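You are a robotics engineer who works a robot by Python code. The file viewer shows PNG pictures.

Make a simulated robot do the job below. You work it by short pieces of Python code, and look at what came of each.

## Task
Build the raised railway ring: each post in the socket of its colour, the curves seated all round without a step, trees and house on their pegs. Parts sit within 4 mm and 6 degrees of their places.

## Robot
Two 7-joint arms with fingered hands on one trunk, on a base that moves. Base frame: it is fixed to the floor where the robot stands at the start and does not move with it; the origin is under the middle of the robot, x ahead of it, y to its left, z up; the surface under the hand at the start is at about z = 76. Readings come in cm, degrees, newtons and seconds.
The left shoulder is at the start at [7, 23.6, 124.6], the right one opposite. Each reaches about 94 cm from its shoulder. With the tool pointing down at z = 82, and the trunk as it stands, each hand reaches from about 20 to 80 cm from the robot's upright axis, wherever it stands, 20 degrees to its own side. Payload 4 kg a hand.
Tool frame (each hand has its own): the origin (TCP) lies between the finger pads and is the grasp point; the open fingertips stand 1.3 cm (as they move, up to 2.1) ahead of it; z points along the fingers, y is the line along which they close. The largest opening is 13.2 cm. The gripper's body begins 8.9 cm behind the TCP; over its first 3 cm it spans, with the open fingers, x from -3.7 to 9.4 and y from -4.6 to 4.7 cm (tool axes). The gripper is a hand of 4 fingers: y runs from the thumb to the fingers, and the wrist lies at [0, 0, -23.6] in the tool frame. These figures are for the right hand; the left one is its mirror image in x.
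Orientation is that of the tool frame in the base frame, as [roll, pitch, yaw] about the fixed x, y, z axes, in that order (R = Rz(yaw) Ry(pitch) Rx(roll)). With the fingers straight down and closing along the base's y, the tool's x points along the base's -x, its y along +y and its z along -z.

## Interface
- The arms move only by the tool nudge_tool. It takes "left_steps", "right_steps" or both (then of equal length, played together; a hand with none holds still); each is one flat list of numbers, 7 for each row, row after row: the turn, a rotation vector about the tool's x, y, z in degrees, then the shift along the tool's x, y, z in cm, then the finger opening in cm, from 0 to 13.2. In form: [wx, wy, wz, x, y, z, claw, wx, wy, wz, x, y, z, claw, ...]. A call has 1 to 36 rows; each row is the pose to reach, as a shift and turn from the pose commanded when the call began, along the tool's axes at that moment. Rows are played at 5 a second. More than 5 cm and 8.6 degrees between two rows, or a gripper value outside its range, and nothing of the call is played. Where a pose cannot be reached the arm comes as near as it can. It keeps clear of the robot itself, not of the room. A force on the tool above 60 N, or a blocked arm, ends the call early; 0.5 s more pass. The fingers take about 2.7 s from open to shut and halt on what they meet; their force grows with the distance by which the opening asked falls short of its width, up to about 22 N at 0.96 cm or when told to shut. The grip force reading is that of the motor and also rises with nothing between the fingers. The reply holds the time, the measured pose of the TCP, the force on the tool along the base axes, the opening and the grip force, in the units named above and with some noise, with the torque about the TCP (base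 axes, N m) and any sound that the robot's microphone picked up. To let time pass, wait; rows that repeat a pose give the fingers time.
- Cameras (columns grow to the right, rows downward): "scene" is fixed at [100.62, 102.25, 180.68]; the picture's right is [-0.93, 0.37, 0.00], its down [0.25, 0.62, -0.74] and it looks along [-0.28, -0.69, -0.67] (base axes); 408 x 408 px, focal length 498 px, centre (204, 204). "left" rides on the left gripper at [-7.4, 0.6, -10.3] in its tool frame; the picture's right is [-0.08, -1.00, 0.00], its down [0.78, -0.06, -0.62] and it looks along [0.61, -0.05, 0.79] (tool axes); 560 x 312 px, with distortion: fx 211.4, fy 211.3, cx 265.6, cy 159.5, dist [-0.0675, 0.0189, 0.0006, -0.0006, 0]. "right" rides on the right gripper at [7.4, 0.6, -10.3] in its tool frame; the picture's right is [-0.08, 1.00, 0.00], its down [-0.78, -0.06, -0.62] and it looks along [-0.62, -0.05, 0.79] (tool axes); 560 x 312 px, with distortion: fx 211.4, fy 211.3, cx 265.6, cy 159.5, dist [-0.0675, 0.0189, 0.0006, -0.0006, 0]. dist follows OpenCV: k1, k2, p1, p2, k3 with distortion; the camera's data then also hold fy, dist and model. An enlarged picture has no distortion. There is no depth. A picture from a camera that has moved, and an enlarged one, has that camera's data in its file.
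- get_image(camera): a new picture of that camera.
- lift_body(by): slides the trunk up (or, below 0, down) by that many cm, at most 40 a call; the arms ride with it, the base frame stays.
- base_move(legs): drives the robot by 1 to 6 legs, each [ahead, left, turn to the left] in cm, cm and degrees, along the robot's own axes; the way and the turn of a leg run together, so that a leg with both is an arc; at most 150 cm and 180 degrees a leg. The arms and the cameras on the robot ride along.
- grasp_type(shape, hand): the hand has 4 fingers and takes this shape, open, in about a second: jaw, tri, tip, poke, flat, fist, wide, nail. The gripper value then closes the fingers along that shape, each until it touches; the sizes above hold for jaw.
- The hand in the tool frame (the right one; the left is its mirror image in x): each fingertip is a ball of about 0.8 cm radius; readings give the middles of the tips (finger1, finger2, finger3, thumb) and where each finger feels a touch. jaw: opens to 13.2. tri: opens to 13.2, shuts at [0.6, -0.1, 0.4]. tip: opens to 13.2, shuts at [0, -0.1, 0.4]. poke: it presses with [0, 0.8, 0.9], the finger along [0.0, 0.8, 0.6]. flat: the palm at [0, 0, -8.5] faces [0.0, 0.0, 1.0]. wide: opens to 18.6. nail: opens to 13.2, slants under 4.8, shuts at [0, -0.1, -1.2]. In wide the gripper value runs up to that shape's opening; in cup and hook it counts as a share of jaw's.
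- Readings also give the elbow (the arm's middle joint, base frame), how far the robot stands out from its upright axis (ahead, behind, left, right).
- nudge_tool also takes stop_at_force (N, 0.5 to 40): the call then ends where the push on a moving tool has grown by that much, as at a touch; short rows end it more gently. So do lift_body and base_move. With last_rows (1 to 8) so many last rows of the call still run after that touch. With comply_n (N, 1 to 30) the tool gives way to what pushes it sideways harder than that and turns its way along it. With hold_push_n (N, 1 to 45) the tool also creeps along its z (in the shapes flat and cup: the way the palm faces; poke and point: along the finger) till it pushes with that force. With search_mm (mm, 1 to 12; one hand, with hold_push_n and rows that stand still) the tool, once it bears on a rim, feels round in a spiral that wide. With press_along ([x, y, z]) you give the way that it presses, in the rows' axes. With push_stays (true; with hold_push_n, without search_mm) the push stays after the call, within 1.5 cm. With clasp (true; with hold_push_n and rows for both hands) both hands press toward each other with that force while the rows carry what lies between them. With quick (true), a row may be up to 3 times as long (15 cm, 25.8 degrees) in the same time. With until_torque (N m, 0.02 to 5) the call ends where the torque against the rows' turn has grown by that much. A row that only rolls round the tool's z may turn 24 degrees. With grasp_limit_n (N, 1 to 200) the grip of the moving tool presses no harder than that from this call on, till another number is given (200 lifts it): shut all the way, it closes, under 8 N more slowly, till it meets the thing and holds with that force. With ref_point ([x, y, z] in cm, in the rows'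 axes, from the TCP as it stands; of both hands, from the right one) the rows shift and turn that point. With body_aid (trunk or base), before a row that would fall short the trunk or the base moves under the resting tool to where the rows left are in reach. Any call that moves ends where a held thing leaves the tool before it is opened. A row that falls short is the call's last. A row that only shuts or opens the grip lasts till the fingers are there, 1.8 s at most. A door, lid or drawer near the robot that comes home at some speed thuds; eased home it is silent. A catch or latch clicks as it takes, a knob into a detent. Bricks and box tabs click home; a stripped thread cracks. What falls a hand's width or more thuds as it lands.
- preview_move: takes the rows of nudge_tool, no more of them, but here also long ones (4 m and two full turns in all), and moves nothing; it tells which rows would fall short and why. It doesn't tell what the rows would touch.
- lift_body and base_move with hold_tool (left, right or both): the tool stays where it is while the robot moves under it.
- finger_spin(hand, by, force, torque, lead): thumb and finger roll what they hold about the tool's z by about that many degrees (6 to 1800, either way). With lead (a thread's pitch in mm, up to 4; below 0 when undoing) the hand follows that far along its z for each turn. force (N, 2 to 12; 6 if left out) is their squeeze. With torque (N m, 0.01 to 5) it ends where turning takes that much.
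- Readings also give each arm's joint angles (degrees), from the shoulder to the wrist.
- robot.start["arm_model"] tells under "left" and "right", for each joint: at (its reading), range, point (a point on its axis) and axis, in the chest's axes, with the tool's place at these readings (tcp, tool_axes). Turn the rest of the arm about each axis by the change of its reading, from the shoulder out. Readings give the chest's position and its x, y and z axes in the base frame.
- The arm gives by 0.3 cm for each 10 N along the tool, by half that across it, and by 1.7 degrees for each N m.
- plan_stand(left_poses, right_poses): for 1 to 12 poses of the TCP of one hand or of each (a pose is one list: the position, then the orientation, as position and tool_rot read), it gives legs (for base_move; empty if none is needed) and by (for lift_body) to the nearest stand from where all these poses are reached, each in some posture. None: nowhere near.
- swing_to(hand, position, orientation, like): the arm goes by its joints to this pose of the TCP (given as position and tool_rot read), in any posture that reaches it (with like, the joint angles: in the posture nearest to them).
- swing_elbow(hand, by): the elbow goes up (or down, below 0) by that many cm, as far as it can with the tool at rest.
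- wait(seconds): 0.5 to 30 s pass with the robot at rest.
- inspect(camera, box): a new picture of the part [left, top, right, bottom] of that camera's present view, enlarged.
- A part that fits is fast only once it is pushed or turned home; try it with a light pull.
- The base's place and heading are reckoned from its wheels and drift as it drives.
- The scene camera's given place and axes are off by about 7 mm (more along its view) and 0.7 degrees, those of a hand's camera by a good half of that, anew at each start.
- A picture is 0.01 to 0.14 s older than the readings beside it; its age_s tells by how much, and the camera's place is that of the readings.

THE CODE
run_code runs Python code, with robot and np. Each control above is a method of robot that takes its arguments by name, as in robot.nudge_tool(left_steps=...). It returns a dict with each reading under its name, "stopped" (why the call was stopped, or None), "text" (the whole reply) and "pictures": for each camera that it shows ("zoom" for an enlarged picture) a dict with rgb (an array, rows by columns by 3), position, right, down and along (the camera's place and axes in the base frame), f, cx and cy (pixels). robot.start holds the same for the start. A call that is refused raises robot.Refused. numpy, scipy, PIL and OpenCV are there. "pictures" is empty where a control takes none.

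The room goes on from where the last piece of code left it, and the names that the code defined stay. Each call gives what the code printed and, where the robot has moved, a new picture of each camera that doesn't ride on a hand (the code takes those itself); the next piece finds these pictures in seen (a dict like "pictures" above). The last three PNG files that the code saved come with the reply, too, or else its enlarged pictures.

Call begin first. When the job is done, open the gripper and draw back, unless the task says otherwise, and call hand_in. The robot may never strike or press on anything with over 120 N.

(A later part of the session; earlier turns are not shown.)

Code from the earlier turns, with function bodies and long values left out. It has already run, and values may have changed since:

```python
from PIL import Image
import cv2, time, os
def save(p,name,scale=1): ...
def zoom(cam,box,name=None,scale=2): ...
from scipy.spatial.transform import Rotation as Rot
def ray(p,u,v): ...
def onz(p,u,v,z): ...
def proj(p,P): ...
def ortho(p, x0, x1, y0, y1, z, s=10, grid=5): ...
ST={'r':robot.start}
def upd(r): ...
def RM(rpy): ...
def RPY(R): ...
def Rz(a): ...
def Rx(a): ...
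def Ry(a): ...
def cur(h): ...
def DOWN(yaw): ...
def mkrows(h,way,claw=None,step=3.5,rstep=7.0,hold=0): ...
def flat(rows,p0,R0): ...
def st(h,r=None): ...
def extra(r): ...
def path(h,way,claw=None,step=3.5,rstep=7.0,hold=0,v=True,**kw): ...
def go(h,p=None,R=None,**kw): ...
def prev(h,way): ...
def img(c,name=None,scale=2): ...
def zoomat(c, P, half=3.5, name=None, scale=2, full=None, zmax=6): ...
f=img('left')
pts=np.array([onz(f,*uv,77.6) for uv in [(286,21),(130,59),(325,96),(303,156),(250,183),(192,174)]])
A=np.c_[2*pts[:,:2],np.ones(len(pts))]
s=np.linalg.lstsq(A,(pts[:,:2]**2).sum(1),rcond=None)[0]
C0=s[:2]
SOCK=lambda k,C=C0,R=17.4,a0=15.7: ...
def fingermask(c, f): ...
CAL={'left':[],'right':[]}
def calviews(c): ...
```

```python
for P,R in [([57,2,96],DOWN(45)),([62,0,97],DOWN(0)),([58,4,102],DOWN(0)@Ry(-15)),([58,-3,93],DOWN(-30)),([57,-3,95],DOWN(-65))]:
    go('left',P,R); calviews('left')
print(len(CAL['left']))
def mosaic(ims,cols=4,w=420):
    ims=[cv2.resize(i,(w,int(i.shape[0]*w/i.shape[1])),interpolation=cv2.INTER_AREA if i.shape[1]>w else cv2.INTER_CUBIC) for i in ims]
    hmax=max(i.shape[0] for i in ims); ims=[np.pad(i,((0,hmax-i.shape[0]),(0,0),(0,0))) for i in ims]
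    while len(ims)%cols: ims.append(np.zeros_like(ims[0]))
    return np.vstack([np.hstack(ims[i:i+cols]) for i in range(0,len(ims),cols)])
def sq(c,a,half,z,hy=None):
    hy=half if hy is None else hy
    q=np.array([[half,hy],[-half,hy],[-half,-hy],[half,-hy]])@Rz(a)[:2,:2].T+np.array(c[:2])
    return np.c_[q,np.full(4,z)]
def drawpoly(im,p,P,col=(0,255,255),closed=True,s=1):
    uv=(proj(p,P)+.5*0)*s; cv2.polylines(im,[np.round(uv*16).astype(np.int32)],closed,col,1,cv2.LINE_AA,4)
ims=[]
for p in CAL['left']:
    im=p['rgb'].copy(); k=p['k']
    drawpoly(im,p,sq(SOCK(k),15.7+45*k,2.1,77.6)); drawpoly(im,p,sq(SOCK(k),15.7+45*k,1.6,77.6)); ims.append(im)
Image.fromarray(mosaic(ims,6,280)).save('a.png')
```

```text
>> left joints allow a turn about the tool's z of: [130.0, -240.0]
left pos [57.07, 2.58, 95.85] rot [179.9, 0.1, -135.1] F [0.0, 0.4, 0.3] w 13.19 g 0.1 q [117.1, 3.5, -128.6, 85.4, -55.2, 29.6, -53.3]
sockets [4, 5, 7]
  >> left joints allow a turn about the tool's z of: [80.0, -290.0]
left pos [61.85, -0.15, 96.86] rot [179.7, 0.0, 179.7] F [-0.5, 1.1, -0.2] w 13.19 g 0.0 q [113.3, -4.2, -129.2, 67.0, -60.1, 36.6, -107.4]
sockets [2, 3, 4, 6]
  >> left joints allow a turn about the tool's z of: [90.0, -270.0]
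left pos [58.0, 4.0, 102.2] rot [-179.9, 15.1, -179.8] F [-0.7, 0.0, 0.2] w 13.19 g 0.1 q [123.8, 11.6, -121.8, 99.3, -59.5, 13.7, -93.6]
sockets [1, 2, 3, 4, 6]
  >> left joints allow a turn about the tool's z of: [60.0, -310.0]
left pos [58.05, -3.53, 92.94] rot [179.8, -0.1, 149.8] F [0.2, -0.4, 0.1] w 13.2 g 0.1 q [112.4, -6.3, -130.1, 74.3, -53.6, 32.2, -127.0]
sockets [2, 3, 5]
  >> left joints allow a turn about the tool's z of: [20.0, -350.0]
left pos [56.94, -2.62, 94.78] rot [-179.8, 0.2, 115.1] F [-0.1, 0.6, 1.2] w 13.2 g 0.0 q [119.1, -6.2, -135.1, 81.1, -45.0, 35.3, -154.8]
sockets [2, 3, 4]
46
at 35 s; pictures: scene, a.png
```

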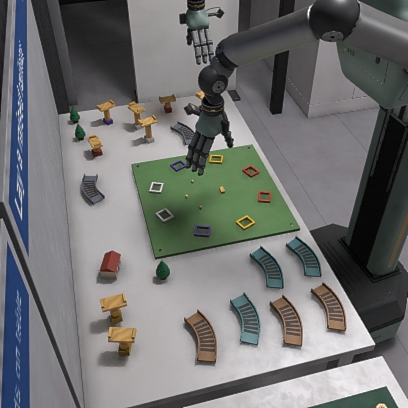

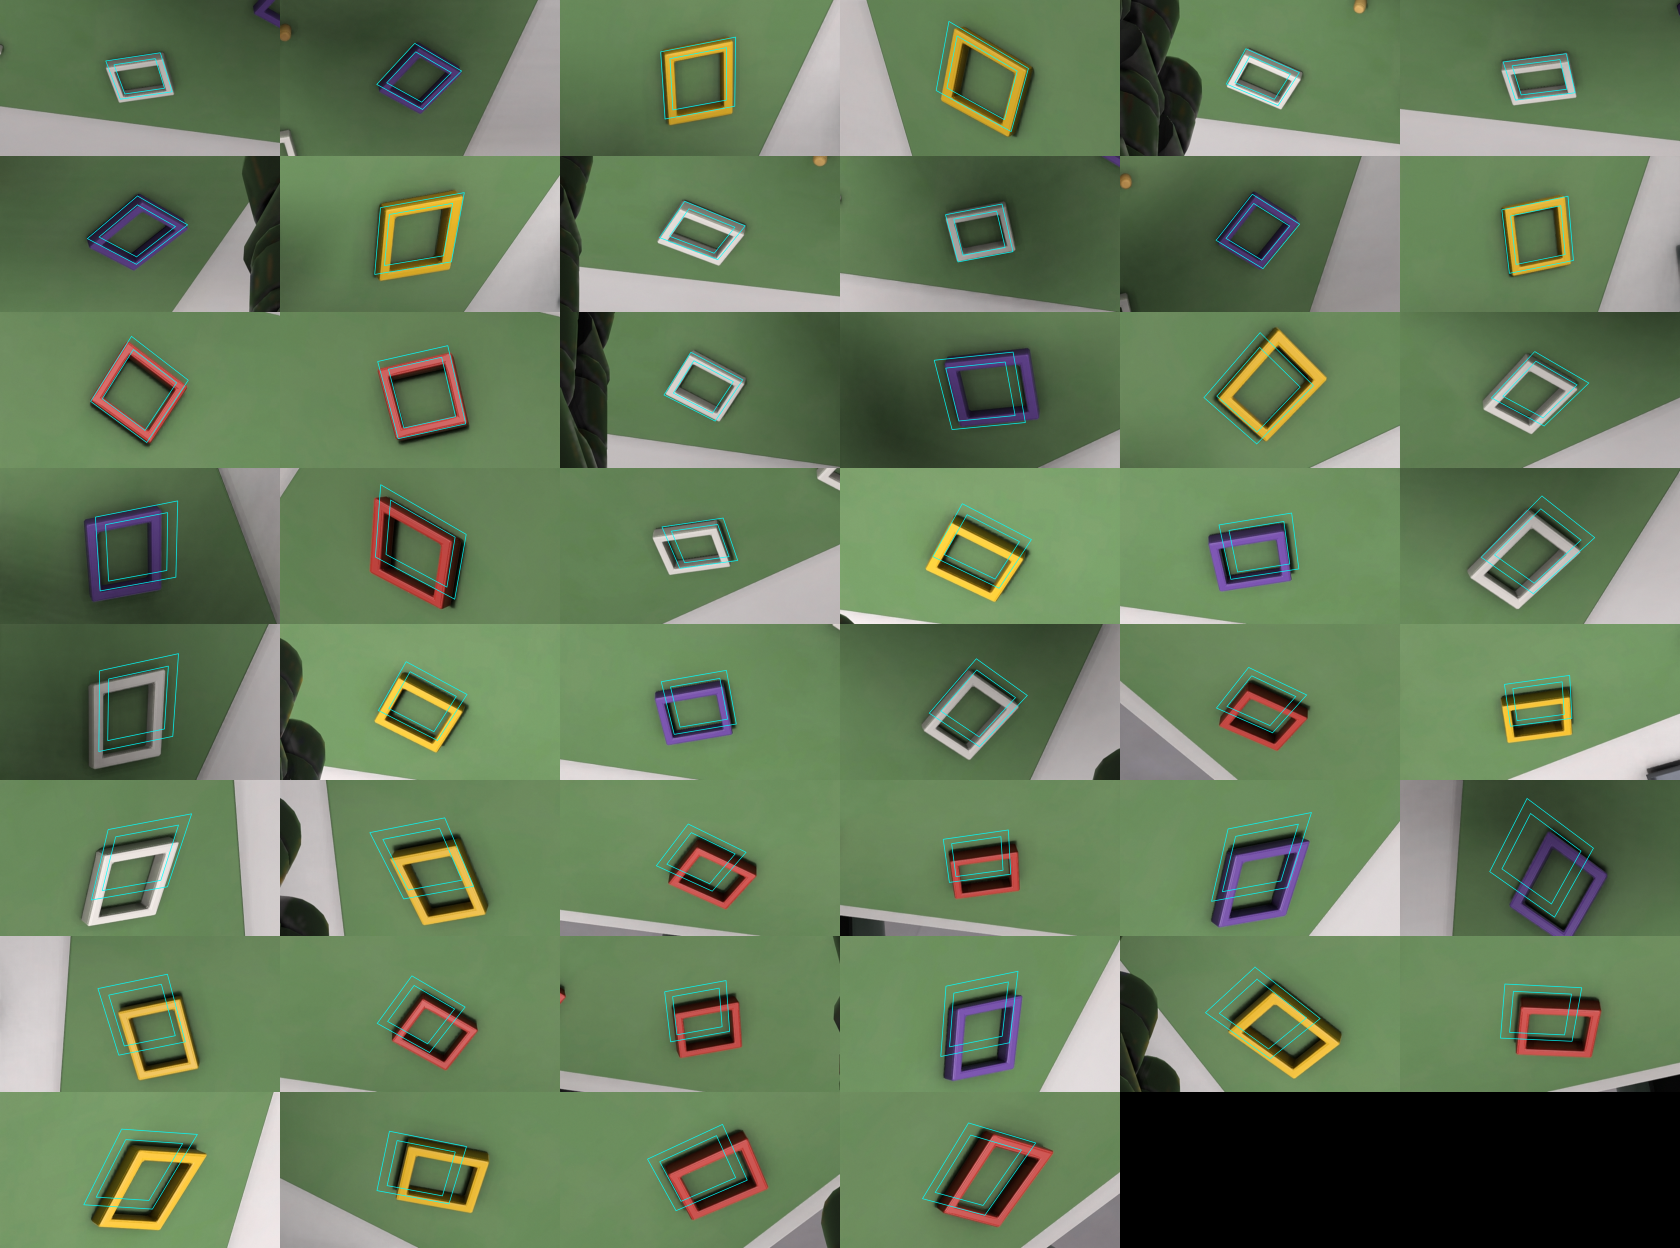

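```python
from scipy.optimize import least_squares
from scipy import ndimage as ndi
def sockcont(p):
    a=cv2.GaussianBlur(p['rgb'].astype(np.float32),(0,0),0.8)
    g=(a[...,1]-np.maximum(a[...,0],a[...,2]))/(a[...,1]+8)
    m=(g<0.07).astype(np.uint8)
    m=cv2.morphologyEx(m,cv2.MORPH_OPEN,np.ones((3,3),np.uint8))
    m2=cv2.resize((g<0.07).astype(np.float32),None,fx=1,fy=1)
    cs,hi=cv2.findContours(m,cv2.RETR_CCOMP,cv2.CHAIN_APPROX_NONE)
    best=None
    for i,c in enumerate(cs):
        if hi[0,i,3]>=0:
            ar=cv2.contourArea(c); par=cs[hi[0,i,3]]
            if ar>600 and cv2.contourArea(par)<6*ar and (best is None or ar>best[0]): best=(ar,par[:,0].astype(float),c[:,0].astype(float))
    if best is None: return None
    o,i=best[1],best[2]
    H,W=m.shape; ok=lambda c:c[(c[:,0]>1)&(c[:,0]<W-2)&(c[:,1]>1)&(c[:,1]<H-2)]
    o=ok(o); i=ok(i)
    return o[np.linspace(0,len(o)-1,60).astype(int)],i[np.linspace(0,len(i)-1,40).astype(int)]
HE={'left':np.zeros(6),'right':np.zeros(6),'scene':np.zeros(6)}
def corr(p,he=None):
    # apply mount correction (camera axes: shift cm, rotvec deg)
    he=HE[p.get('cam','scene')] if he is None else he
    Rc=np.array([p['right'],p['down'],p['along']],float).T
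    u,s,vt=np.linalg.svd(Rc); Rc=u@vt
    q=dict(p); q['position']=np.array(p['position'])+Rc@he[:3]
    Rn=Rc@Rot.from_rotvec(np.radians(he[3:6])).as_matrix(); q['right'],q['down'],q['along']=Rn.T
    return q
def sdconv(poly,pts):
    # signed distance (max over edges) to convex polygon, >0 outside
    e=np.roll(poly,-1,0)-poly; n=np.c_[e[:,1],-e[:,0]]; n/=np.linalg.norm(n,axis=1)[:,None]+1e-9
    if ((poly.mean(0)-poly[0])@n[0])>0: n=-n
    return ((pts[:,None,:]-poly[None])*n[None]).sum(-1).max(1)
from scipy.spatial import ConvexHull
def hull(uv): return uv[ConvexHull(uv).vertices]
def sockres(q,cont,c,a,zt,h,ho,hi_):
    o,i=cont
    uv=proj(q,np.r_[sq(c,a,ho,zt),sq(c,a,ho,zt-h),sq(c,a,hi_,zt),sq(c,a,hi_,zt-h)])
    return np.r_[sdconv(hull(uv[:8]),o)+.5,np.maximum(sdconv(uv[8:12],i),sdconv(uv[12:],i))-.5]
for p in CAL['left']: p['cont']=sockcont(p)
V=[p for p in CAL['left'] if p['cont'] is not None]; print(len(V))
def fun(x,V=V,split=False):
    out=[]
    for p in V:
        q=corr(p,x[:6]); k=p['k']; a=x[8]+45*k
        c=x[6:8]+x[9]*np.array([np.cos(np.radians(a)),np.sin(np.radians(a))])
        out.append(sockres(q,p['cont'],c,a,*x[10:14]))
    return out if split else np.concatenate(out)
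x0=np.r_[np.zeros(6),C0,15.7,17.4,77.6,0.8,2.1,1.6]
s=least_squares(fun,x0,loss='soft_l1',f_scale=3,x_scale='jac'); s=least_squares(fun,s.x,loss='soft_l1',f_scale=1,x_scale='jac')
print(s.x,np.sqrt(np.mean(fun(s.x)**2))); print(np.array([np.sqrt(np.mean(r**2)) for r in fun(s.x,split=True)]))
XL=s.x.copy()
```

```text
46
[-0.242 -0.407  0.028  0.358 -0.189  0.174 56.36  -6.498 15.542 17.073 77.957  0.443  2.126  1.394] 4.999328029571193
[3.651 4.337 6.17  6.85  4.096 3.942 4.301 5.425 3.929 3.774 3.979 4.638 5.103 5.469 3.92  6.203 6.819 4.358 6.059 5.838 3.947 5.061 4.703 5.743 6.163 4.344 4.642 5.19
 4.241 4.212 5.857 5.378 4.17  4.291 4.802 6.227 5.441 4.462 4.24  4.603 4.802 4.583 4.936 4.863 5.245 5.72 ]
at 35 s; pictures: none, as the robot has not moved
```

```python
def showfit(V,x,idx,name='a.png'):
    ims=[]
    for p in [V[i] for i in idx]:
        im=p['rgb'].copy(); q=corr(p,x[:6]); k=p['k']; a=x[8]+45*k
        c=x[6:8]+x[9]*np.array([np.cos(np.radians(a)),np.sin(np.radians(a))])
        im=cv2.resize(im,None,fx=2,fy=2,interpolation=cv2.INTER_CUBIC)
        for hh in (x[12],x[13]):
            for z in (x[10],x[10]-x[11]): drawpoly(im,q,sq(c,a,hh,z),s=2)
        for pt in np.r_[p['cont'][0],p['cont'][1]]: cv2.circle(im,(int(pt[0]*2),int(pt[1]*2)),2,(255,0,255),-1)
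        ims.append(im[:,250:870])
    Image.fromarray(mosaic(ims,3,560)).save(name)
showfit(V,XL,[2,3,12,16,31,41])
```

```text
at 35 s; pictures: a.png
```

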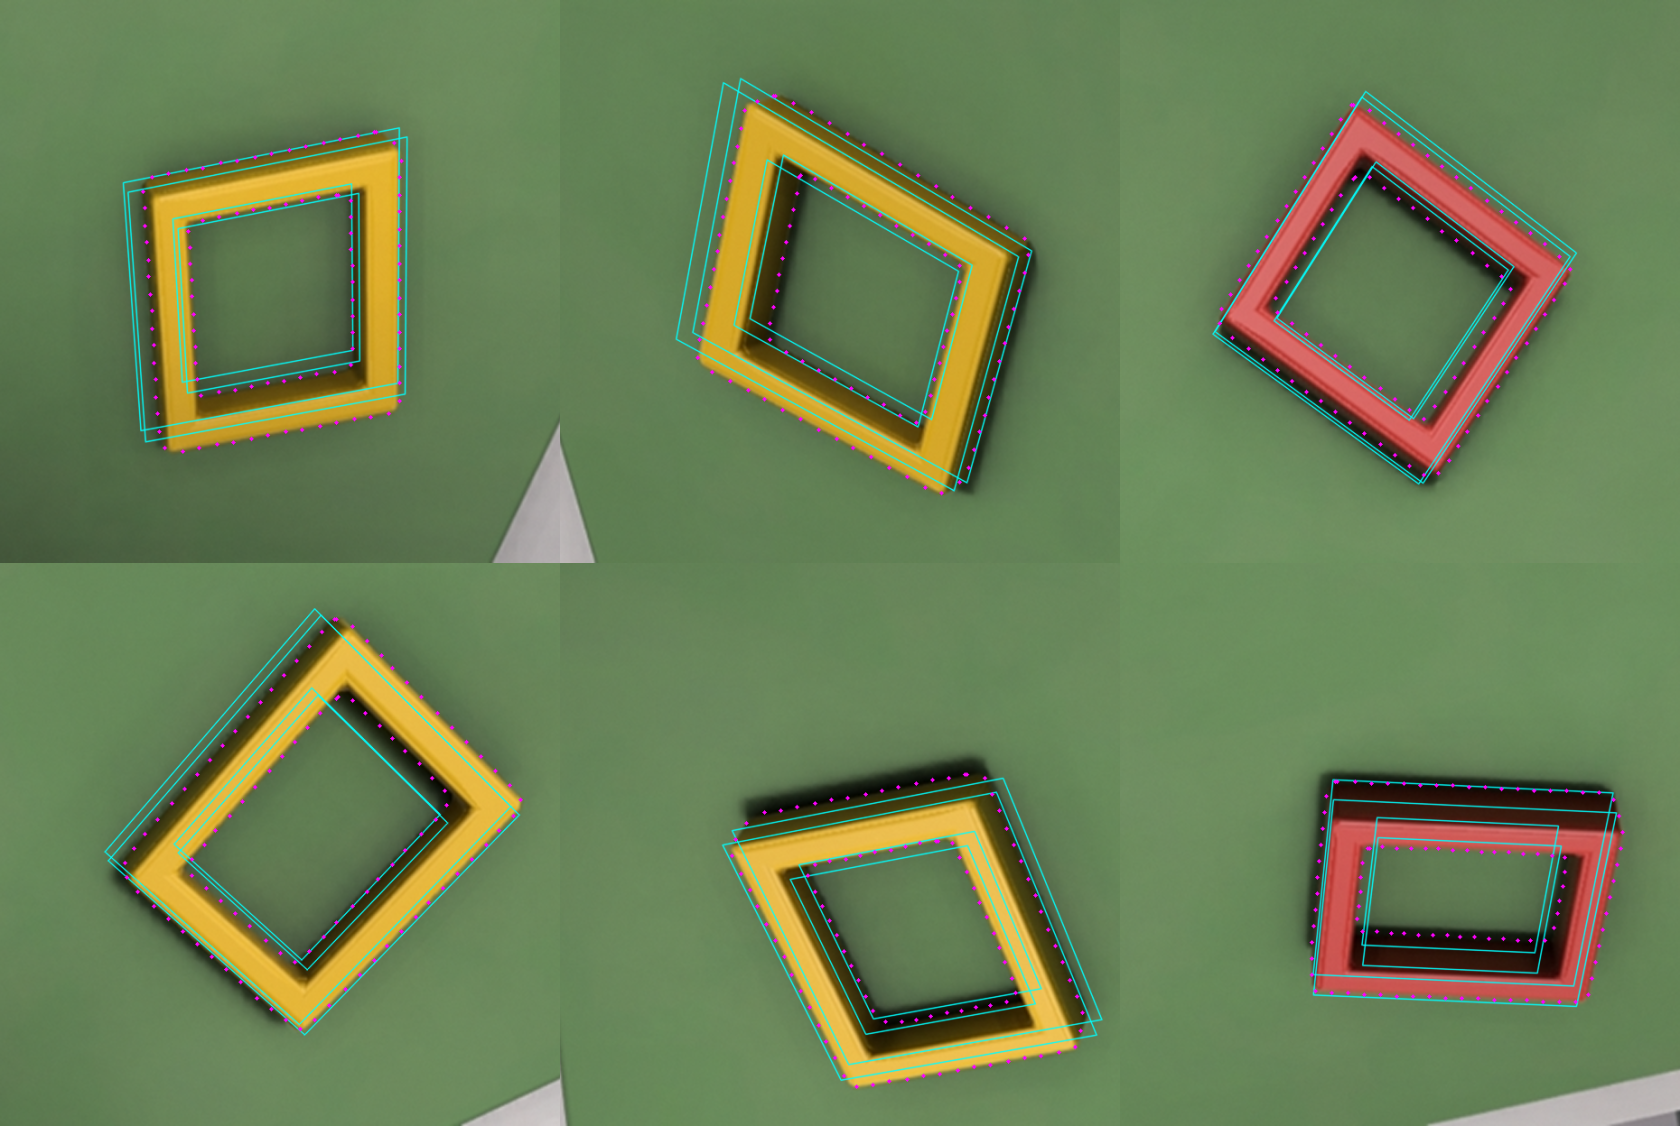

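```python
def prof(a,uv,n,w,ds=0.5):
    t=np.arange(-w,w+1e-6,ds); X=(uv[:,None,:]+t[None,:,None]*n[:,None,:]).astype(np.float32)
    return t,cv2.remap(a,X[...,0],X[...,1],cv2.INTER_LINEAR,borderMode=cv2.BORDER_REPLICATE)
def pre(p,sig=0.8):
    if '_a' not in p: p['_a']=cv2.GaussianBlur(p['rgb'].astype(np.float32),(0,0),sig)
    return p['_a']
def findedges(p,q,P,T,w,ref=None,sgn=None,minG=4):
    # P pts, T tangents; returns uv of edge, normal, ok
    uv=proj(q,P); t2=proj(q,P+0.02*T)-uv; L=np.linalg.norm(t2,axis=1); t2/=L[:,None]+1e-12; n=np.c_[-t2[:,1],t2[:,0]]
    if sgn is not None:
        o=proj(q,P+0.02*sgn)-uv; n*=np.sign((o*n).sum(1))[:,None]
    a=pre(p); w=np.broadcast_to(w,len(P)); W=float(np.ceil(w.max()))+1
    pr=0
    for d in (-1.5,0,1.5): t,x=prof(a,uv+d*t2,n,W); pr=pr+x/3
    if ref is None: g=np.linalg.norm(np.gradient(pr,0.5,axis=1),axis=2)
    else: g=np.gradient(np.linalg.norm(pr-ref,axis=2),0.5,axis=1)
    sc=g*np.exp(-0.5*(t[None]/(w[:,None]*0.9))**2)*(np.abs(t[None])<=w[:,None])
    pk=np.zeros_like(g,bool); pk[:,1:-1]=(g[:,1:-1]>=g[:,:-2])&(g[:,1:-1]>=g[:,2:])
    sc=sc*pk; j=np.clip(sc.argmax(1),1,len(t)-2); r=np.arange(len(P))
    g0,g1,g2=g[r,j-1],g[r,j],g[r,j+1]; dd=np.clip(0.5*(g0-g2)/(g0-2*g1+g2-1e-9),-1,1)
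    off=t[j]+dd*0.5; H,Wd=a.shape[:2]
    ok=(g1>minG)&(sc[r,j]>0)&(uv[:,0]>3)&(uv[:,0]<Wd-4)&(uv[:,1]>3)&(uv[:,1]<H-4)
    return uv+off[:,None]*n,n,ok
def rectpts(hx,hy,n=8,m=0.8):
    t=np.linspace(-m,m,n); P=[];T=[];N=[]
    for s in (1,-1):
        P+=[np.c_[np.full(n,s*hx),t*hy,0*t],np.c_[t*hx,np.full(n,s*hy),0*t]]
        T+=[np.tile([0,1.,0],(n,1)),np.tile([1.,0,0],(n,1))]; N+=[np.tile([s,0,0.],(n,1)),np.tile([0.,s,0],(n,1))]
    return np.vstack(P),np.vstack(T),np.vstack(N)
def sockmodel(c,a,z,dim):
    P1,T1,N1=rectpts(dim[0],dim[1]); P2,T2,N2=rectpts(dim[2],dim[3]); R=Rz(a)
    return np.r_[P1,P2]@R.T+[c[0],c[1],z],np.r_[T1,T2]@R.T,np.r_[N1,-N2]@R.T
def ringpos(B,k):
    a=B[2]+45*k; return np.array(B[:2])+B[3]*np.array([np.cos(np.radians(a)),np.sin(np.radians(a))]),a
def sockmeas(p,he,B,dim,wcm):
    q=corr(p,he); c,a=ringpos(B,p['k']); P,T,N=sockmodel(c,a,B[4],dim)
    mid=proj(q,(P[:32]+P[32:])/2); H,W=p['rgb'].shape[:2]
    col=pre(p)[np.clip(mid[:,1].astype(int),0,H-1),np.clip(mid[:,0].astype(int),0,W-1)]
    gi=(col[:,1]-np.maximum(col[:,0],col[:,2]))/(col[:,1]+8); col=col[gi<0.05] if (gi<0.05).sum()>3 else col
    b=col.sum(1); ref=np.median(col[b>=np.percentile(b,60)],axis=0)
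    w=wcm*q['f']/((P-q['position'])@q['along'])
    p['meas']=findedges(p,q,P,T,w,ref=ref,sgn=N,minG=2.5)
def sockr(p,he,B,dim):
    q=corr(p,he); c,a=ringpos(B,p['k']); P,T,N=sockmodel(c,a,B[4],dim); uv,n,ok=p['meas']
    return (((proj(q,P)-uv)*n).sum(1)*((P-q['position'])@q['along'])/q['f']*10)[ok]   # mm
x=np.r_[XL[:6],XL[6:11],2.2,1.9,1.65,1.4]
for w in (0.45,0.35,0.25,0.15,0.15):
    for p in V: sockmeas(p,x[:6],x[6:11],x[11:],w)
    F=lambda x:np.concatenate([sockr(p,x[:6],x[6:11],x[11:]) for p in V])
    s=least_squares(F,x,loss='soft_l1',f_scale=0.3,x_scale='jac'); x=s.x; print(x,np.sqrt(np.mean(F(x)**2)),len(F(x)))
print(np.array([np.sqrt(np.mean(sockr(p,x[:6],x[6:11],x[11:])**2)) for p in V]))
XL=x.copy()
def showsock(V,he,B,dim,name='a.png'):
    ims=[]
    for p in V:
        q=corr(p,he); c,a=ringpos(B,p['k']); im=cv2.resize(p['rgb'],None,fx=2,fy=2,interpolation=cv2.INTER_CUBIC)
        for hx,hy in (dim[:2],dim[2:]): drawpoly(im,q,sq(c,a,hx,B[4],hy),s=2)
        for pt in p['meas'][0][p['meas'][2]]: cv2.circle(im,(int(pt[0]*2+.5),int(pt[1]*2+.5)),2,(255,0,255),-1)
        ims.append(im[:,250:870])
    Image.fromarray(mosaic(ims,3,560)).save(name)
showsock([V[i] for i in [2,3,12,18,30,41]],x[:6],x[6:11],x[11:])
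```

```text
[-0.107 -0.491  0.067  0.294 -0.397  0.17  56.329 -6.489 15.552 17.012 78.091  1.89   2.164  1.388  1.665] 1.1817467317883148 2915
[-0.109 -0.489  0.074  0.294 -0.394  0.169 56.333 -6.488 15.553 17.019 78.101  1.866  2.166  1.377  1.678] 0.6402292242424529 2941
[-0.112 -0.488  0.073  0.294 -0.39   0.171 56.333 -6.487 15.552 17.019 78.103  1.867  2.166  1.377  1.678] 0.6385795524200546 2941
[-0.09  -0.475  0.063  0.313 -0.423  0.176 56.329 -6.49  15.544 17.023 78.1    1.869  2.169  1.376  1.678] 0.6049958111216163 2929
[-0.08  -0.457  0.043  0.329 -0.437  0.163 56.33  -6.491 15.553 17.025 78.111  1.871  2.17   1.377  1.679] 0.5940180546802817 2926
[0.64  0.875 1.114 0.731 0.755 0.799 0.617 0.444 0.769 0.192 0.136 0.084 0.218 0.223 0.269 0.825 1.108 0.432 0.088 0.861 0.52  0.549 0.547 0.719 0.634 0.453 0.796 0.902
 0.522 0.836 0.358 0.61  0.559 0.848 0.232 0.396 0.442 0.434 0.339 0.231 0.075 0.333 0.26  0.621 0.587 0.522]
at 35 s; pictures: a.png
```

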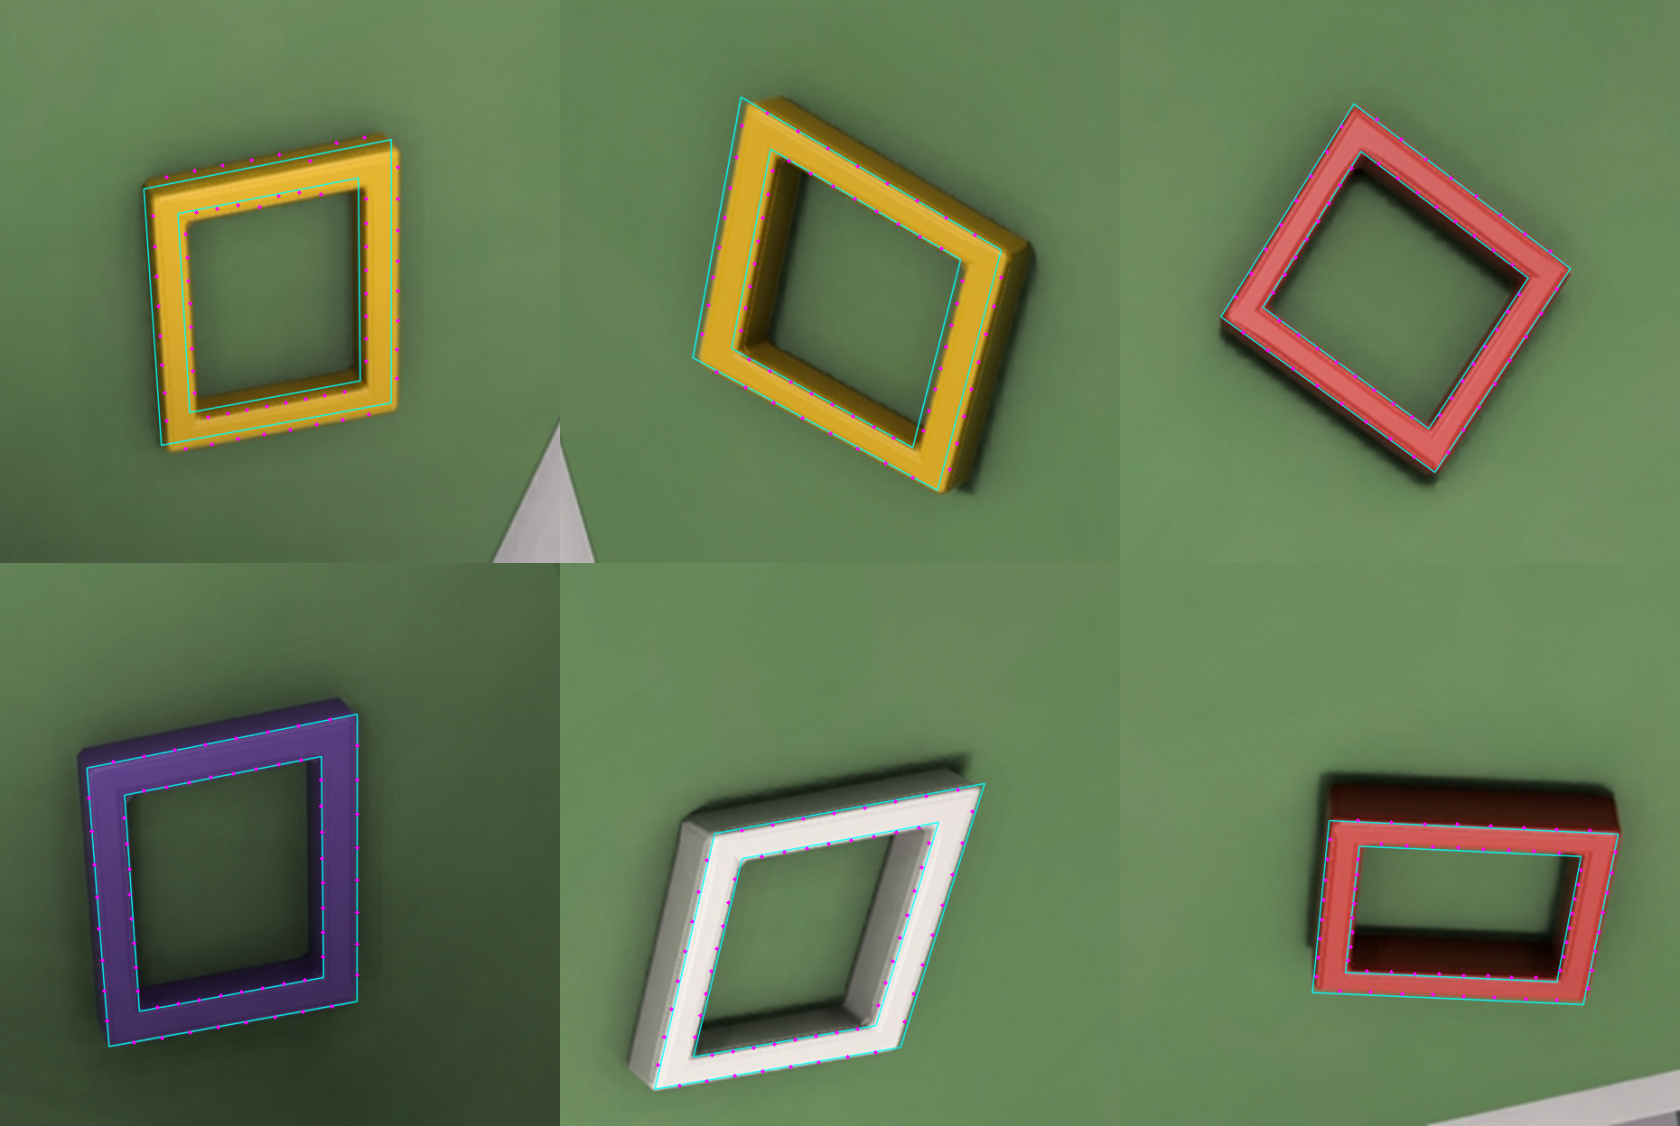

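```python
ids=sorted(set(p['pose_id'] for p in V))
def shiftp(p,d,rv=None):
    q=dict(p); q['position']=np.array(p['position'])+d
    if rv is not None:
        R=Rot.from_rotvec(np.radians(rv)).as_matrix(); t=p['tcp'][0]
        q['position']=t+R@(np.array(p['position'])-t)+d
        for k in('right','down','along'): q[k]=R@np.array(p[k])
    return q
def F2(y,split=False):
    out=[sockr(shiftp(p,y[15+6*ids.index(p['pose_id']):][:3],y[18+6*ids.index(p['pose_id']):][:3]),y[:6],y[6:11],y[11:15]) for p in V]
    if split: return out
    d=y[15:].reshape(-1,6)
    return np.concatenate(out+[(d[:,:3]/0.05).ravel()*0.5,(d[:,3:]/0.1).ravel()*0.5])
y=np.r_[XL,np.zeros(6*len(ids))]
for it in range(2):
    s=least_squares(F2,y,loss='soft_l1',f_scale=0.5,x_scale='jac',max_nfev=15); y=s.x
    for p in V:
        i=ids.index(p['pose_id']); q=shiftp(p,y[15+6*i:][:3],y[18+6*i:][:3]); sockmeas(q,y[:6],y[6:11],y[11:15],0.1); p['meas']=q['meas']
print(y[:15]); print(y[15:].reshape(-1,6)); print(np.array([np.sqrt(np.mean(r**2)) for r in F2(y,True)]))
```

```text
[-0.298 -0.605  0.07   0.075 -0.067  0.118 56.357 -6.49  15.682 17.015 78.146  1.868  2.169  1.377  1.677]
[[-0.058 -0.077  0.027 -0.151  0.118  0.004]
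 [ 0.007  0.057 -0.023  0.029  0.005  0.056]
 [-0.01  -0.031  0.02  -0.048  0.036 -0.027]
 [ 0.049 -0.056 -0.026 -0.064 -0.032 -0.056]
 [ 0.012  0.049  0.023 -0.029 -0.072 -0.017]
 [ 0.07   0.047  0.063  0.023 -0.078  0.079]
 [-0.035 -0.029 -0.059 -0.02   0.086 -0.069]
 [ 0.035 -0.033 -0.002 -0.05  -0.007  0.073]
 [-0.011 -0.041 -0.019 -0.027  0.027  0.074]
 [ 0.003  0.071 -0.062 -0.033 -0.07  -0.042]
 [-0.014  0.014  0.016 -0.019  0.025 -0.047]
 [-0.03   0.035  0.026  0.102  0.019  0.012]]
[0.046 0.085 0.046 0.034 0.047 0.073 0.065 0.054 0.056 0.121 0.082 0.06  0.13  0.183 0.057 0.087 0.068 0.055 0.097 0.087 0.09  0.046 0.111 0.073 0.093 0.045 0.105 0.062
 0.059 0.073 0.037 0.037 0.077 0.105 0.054 0.17  0.065 0.083 0.08  0.061 0.035 0.079 0.039 0.038 0.112 0.108]
at 35 s; pictures: none, as the robot has not moved
```

```python
HE['left']=y[:6].copy(); B=y[6:11].copy(); SDIM=y[11:15].copy()
SOCK=lambda k: np.r_[ringpos(B,k)[0],B[4]]
for P,R in [([62,4,84],DOWN(0)),([64,-2,84],DOWN(60)),([56,5,85],DOWN(130)),([52,6,84],DOWN(180)),([60,7,84],DOWN(210))]:
    go('left',P,R); calviews('left')
go('left',[45,30,97],DOWN(180))
f=img('left','a.png'); LV=[f]
Image.fromarray(ortho(corr(f),35,105,5,65,76.5,12)).save('b.png')
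```

```text
>> left joints allow a turn about the tool's z of: [70.0, -300.0]
left pos [61.9, 4.09, 84.13] rot [179.9, 0.1, 179.9] F [0.3, 0.3, -0.4] w 13.2 g 0.0 q [98.1, 1.2, -127.6, 65.0, -58.0, 22.3, -112.5]
sockets [1, 3]
  >> left joints allow a turn about the tool's z of: [130.0, -270.0]
left pos [63.99, -2.04, 83.97] rot [-179.8, -0.2, -120.3] F [-0.8, 0.0, -0.8] w 13.2 g 0.1 q [89.2, -10.7, -117.9, 39.0, -70.6, 20.7, -66.7]
sockets [5, 6]
  >> left joints allow a turn about the tool's z of: [210.0, -160.0]
left pos [55.95, 4.94, 85.13] rot [180.0, 0.4, -50.0] F [-0.1, 0.1, 0.2] w 13.2 g 0.1 q [94.8, 11.5, -112.9, 81.0, -69.2, 8.0, 20.0]
sockets [0, 1, 7]
  >> left joints allow a turn about the tool's z of: [260.0, -100.0]
left pos [52.19, 6.04, 83.83] rot [180.0, 0.1, 0.1] F [0.8, -0.4, 0.2] w 13.2 g 0.1 q [93.5, 16.1, -112.1, 91.5, -68.7, 2.8, 75.4]
sockets [1, 2]
  >> left joints allow a turn about the tool's z of: [280.0, -90.0]
left pos [59.86, 7.03, 83.8] rot [179.8, 0.2, 30.4] F [-0.7, -0.1, -0.1] w 13.2 g 0.1 q [90.2, 11.8, -108.9, 70.0, -71.8, 6.7, 89.7]
sockets [1]
  >> left joints allow a turn about the tool's z of: [230.0, -110.0]
left pos [45.34, 30.4, 97.29] rot [179.9, 0.1, -0.1] F [0.0, 0.7, -0.6] w 13.2 g 0.2 q [122.2, 56.3, -123.3, 120.0, -76.3, 11.9, 59.9]
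at 52 s; pictures: scene, a.png, b.png
```

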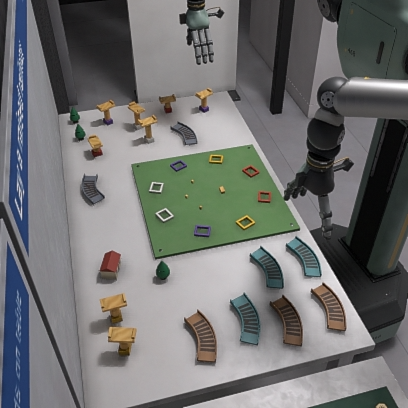

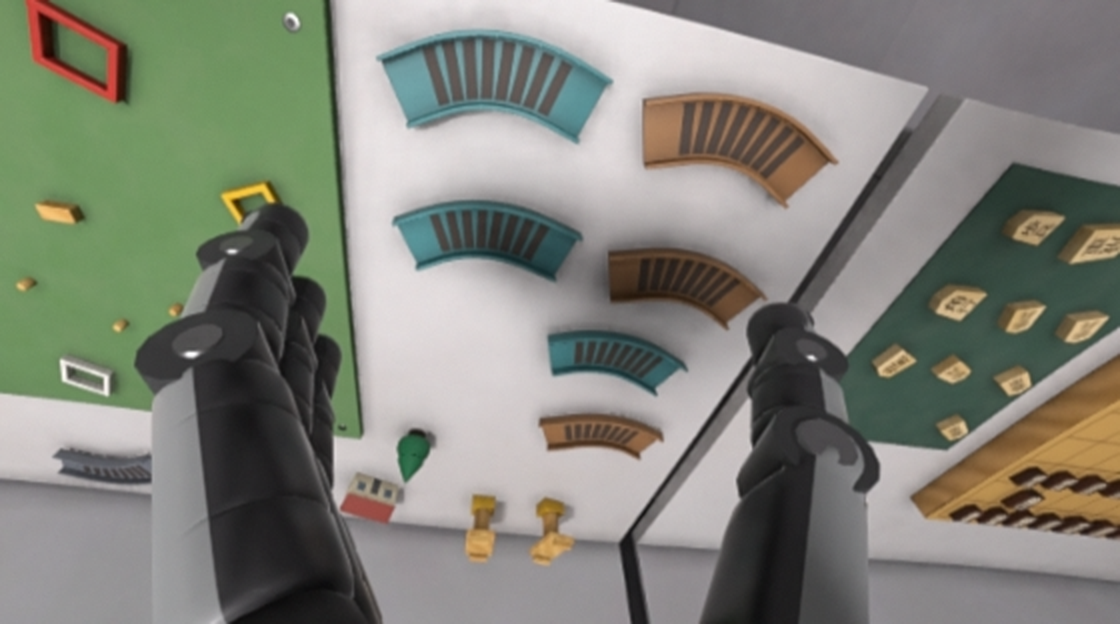

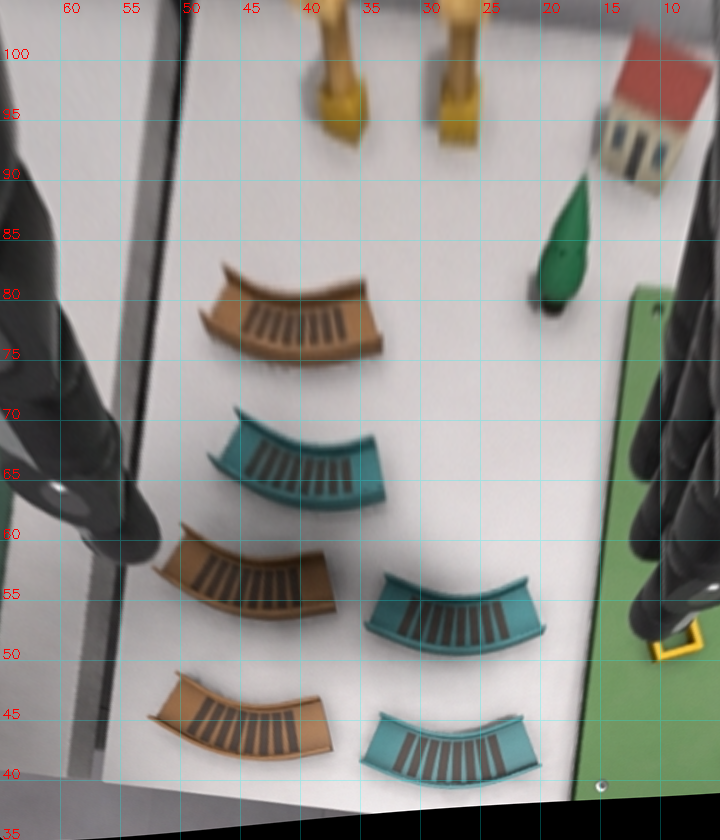

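```python
CPOS={'t1':[42.3,27.5],'t2':[53.4,27.2],'b1':[44.5,45],'b2':[56.3,44.5],'t3':[65.5,40],'b3':[77.5,40.5]}
VW={k:[] for k in CPOS}
def visible(c,f,P,half,m=None):
    cs=np.array(P)+np.array([[a,b,0] for a in(-half[0],0,half[0]) for b in(-half[1],0,half[1])])
    if ((cs-f['position'])@f['along']).min()<5: return False
    uv=proj(f,cs)
    if (uv[:,0].min()<1 or uv[:,0].max()>558 or uv[:,1].min()<1 or uv[:,1].max()>310): return False
    m=fingermask(c,f)
    return not m[uv[:,1].astype(int),uv[:,0].astype(int)].any()
def cviews(c,keys=None):
    upd(robot.wait(seconds=0.5)); f=img(c); n=[]
    for k in (keys or CPOS):
        P=np.r_[CPOS[k],77]
        if visible(c,corr(f),P,(2.5,6.5)):
            p=zoomat(c,P,5.5,full=corr(f)); p['pose_id']=ST['r']['time']; VW[k].append(p); n.append(k)
    print(n)
cviews('left')
go('left',[45,40,90],DOWN(180)); cviews('left')
go('left',[45,40,85],DOWN(180)@Ry(25)); cviews('left')
save(VW['t3'][-1],'a.png',2); save(VW['b3'][-1],'b.png',2); save(VW['b2'][-1],'c.png',2)
```

```text
['t1', 't2', 'b1', 't3', 'b3']
  >> left joints allow a turn about the tool's z of: [210.0, -130.0]
left pos [45.13, 39.78, 89.92] rot [180.0, 0.0, 0.0] F [0.1, 0.3, 0.6] w 13.2 g 0.0 q [116.9, 66.4, -130.7, 111.8, -71.6, 3.9, 42.1]
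['t1', 'b1', 'b2', 't3', 'b3']
  >> left joints allow a turn about the tool's z of: [200.0, -140.0]
left pos [45.0, 40.05, 84.74] rot [-179.9, -25.1, 0.1] F [-0.3, -0.6, -0.4] w 13.2 g 0.1 q [103.8, 87.0, -128.3, 126.0, -46.6, -27.2, 28.2]
['b1', 'b2', 't3', 'b3']
at 57 s; pictures: scene, a.png, b.png, c.png
```

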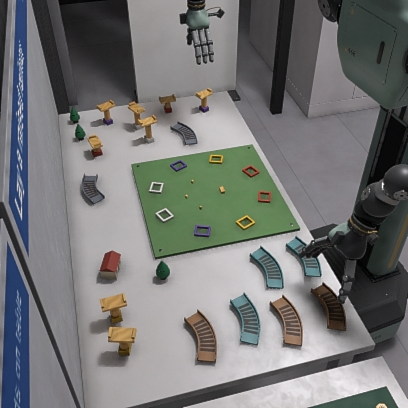

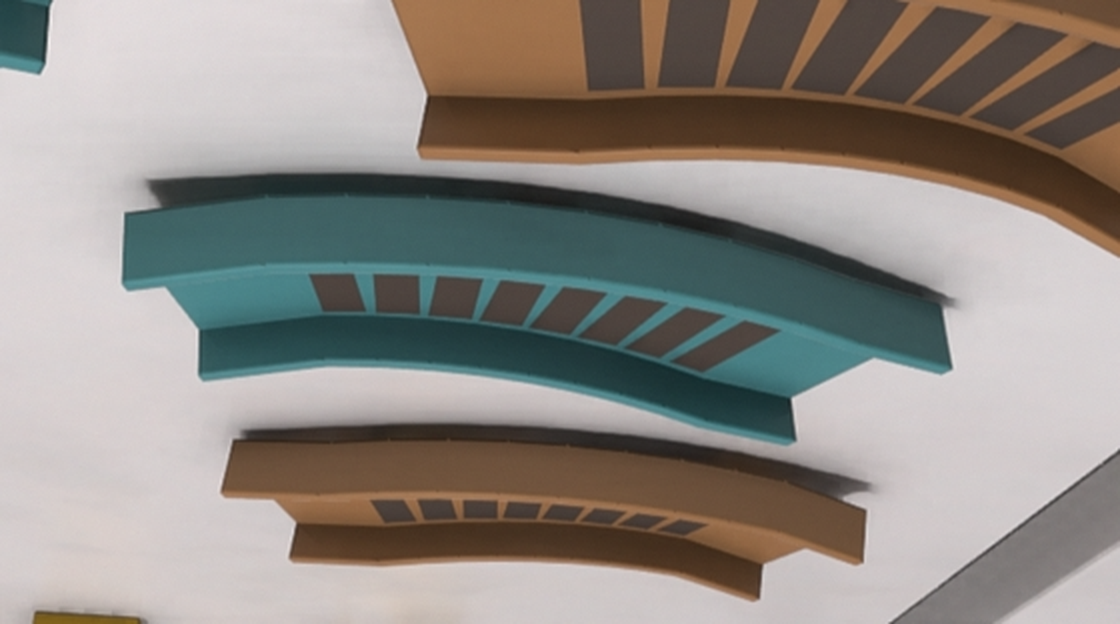

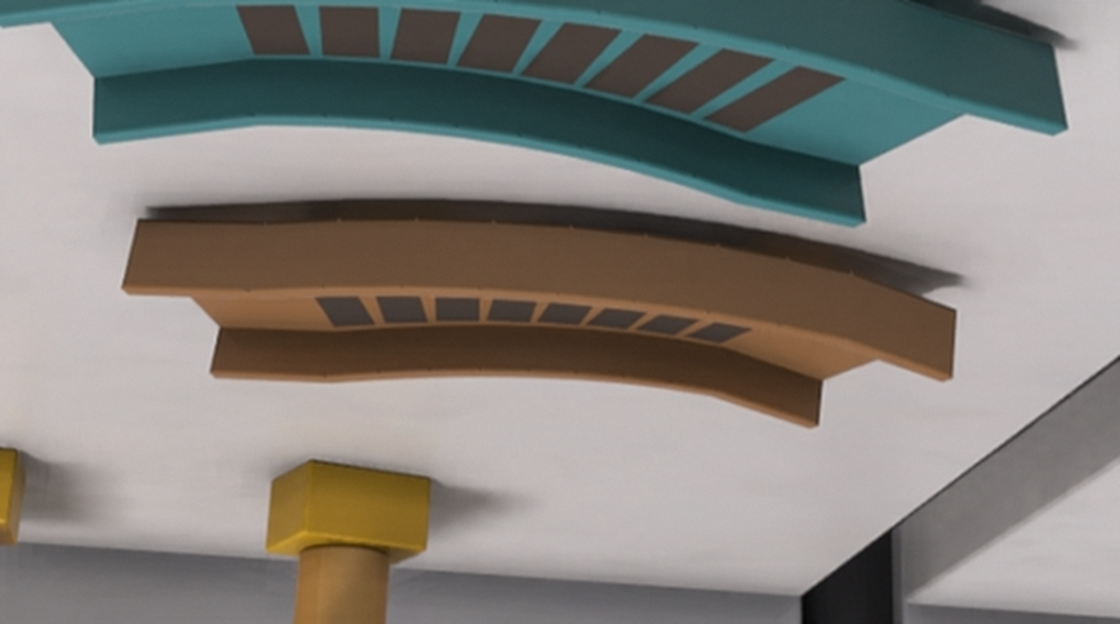

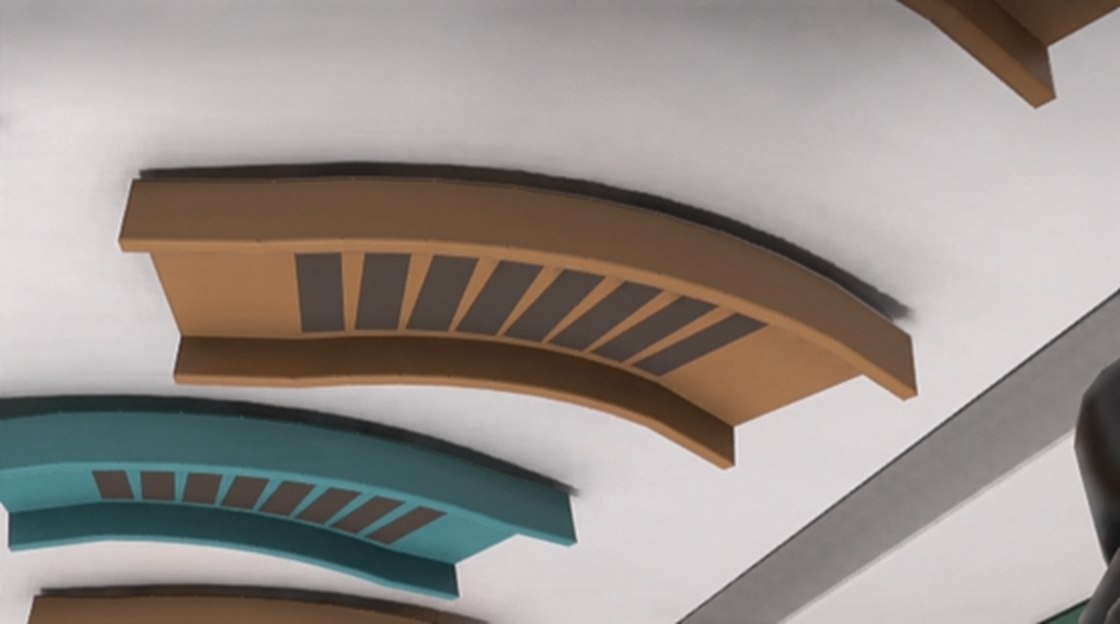

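```python
path('left',[([46,38,90],DOWN(180)),([52,34,90],DOWN(180)@Ry(-15))]); cviews('left')
go('left',[60,40,92],DOWN(180)@Ry(-15)); cviews('left')
go('left',[52,42,88],DOWN(120)); cviews('left')
go('left',[58,40,90],DOWN(70)); cviews('left')
go('left',[58,36,92],DOWN(0)); cviews('left')
print({k:len(v) for k,v in VW.items()})
Image.fromarray(ortho(corr(VW['t1'][0]),37,48,18,37,77.5,50,1)).save('a.png')
save(VW['t1'][-1],'b.png',2); save(VW['t2'][-2],'c.png',2)
```

```text
>> left joints allow a turn about the tool's z of: [210.0, -130.0]
left pos [52.03, 33.93, 90.17] rot [179.9, 15.0, -0.1] F [0.0, 0.1, -1.0] w 13.2 g 0.1 q [107.1, 39.8, -127.3, 83.0, -77.8, 25.8, 37.9]
['b1', 't3', 'b3']
  >> left joints allow a turn about the tool's z of: [190.0, -160.0]
left pos [60.01, 39.7, 91.83] rot [-180.0, 15.0, -0.1] F [0.0, -0.4, -0.3] w 13.2 g 0.2 q [103.3, 24.6, -141.6, 47.7, -79.3, 44.5, 15.3]
['t2', 'b2', 't3', 'b3']
  >> left joints allow a turn about the tool's z of: [150.0, -200.0]
left pos [52.04, 42.18, 87.99] rot [-179.8, 0.0, -59.9] F [-0.1, -0.4, -0.3] w 13.2 g 0.1 q [110.3, 58.5, -128.7, 94.3, -67.7, 8.7, -25.9]
['t2', 'b2', 't3']
  >> left joints allow a turn about the tool's z of: [100.0, -250.0]
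left pos [57.82, 39.86, 89.97] rot [179.6, -0.2, -110.0] F [0.0, 0.4, -0.2] w 13.2 g 0.1 q [109.0, 47.3, -128.7, 82.0, -67.5, 16.2, -76.5]
['t2']
  >> left joints allow a turn about the tool's z of: [30.0, -320.0]
left pos [58.18, 35.98, 92.11] rot [179.8, 0.3, 179.8] F [0.6, 1.0, 0.2] w 13.2 g 0.1 q [112.0, 44.4, -129.1, 86.2, -67.5, 16.7, -140.5]
['t1', 't2']
{'t1': 3, 't2': 5, 'b1': 4, 'b2': 4, 't3': 6, 'b3': 5}
at 70 s; pictures: scene, a.png, b.png, c.png
```

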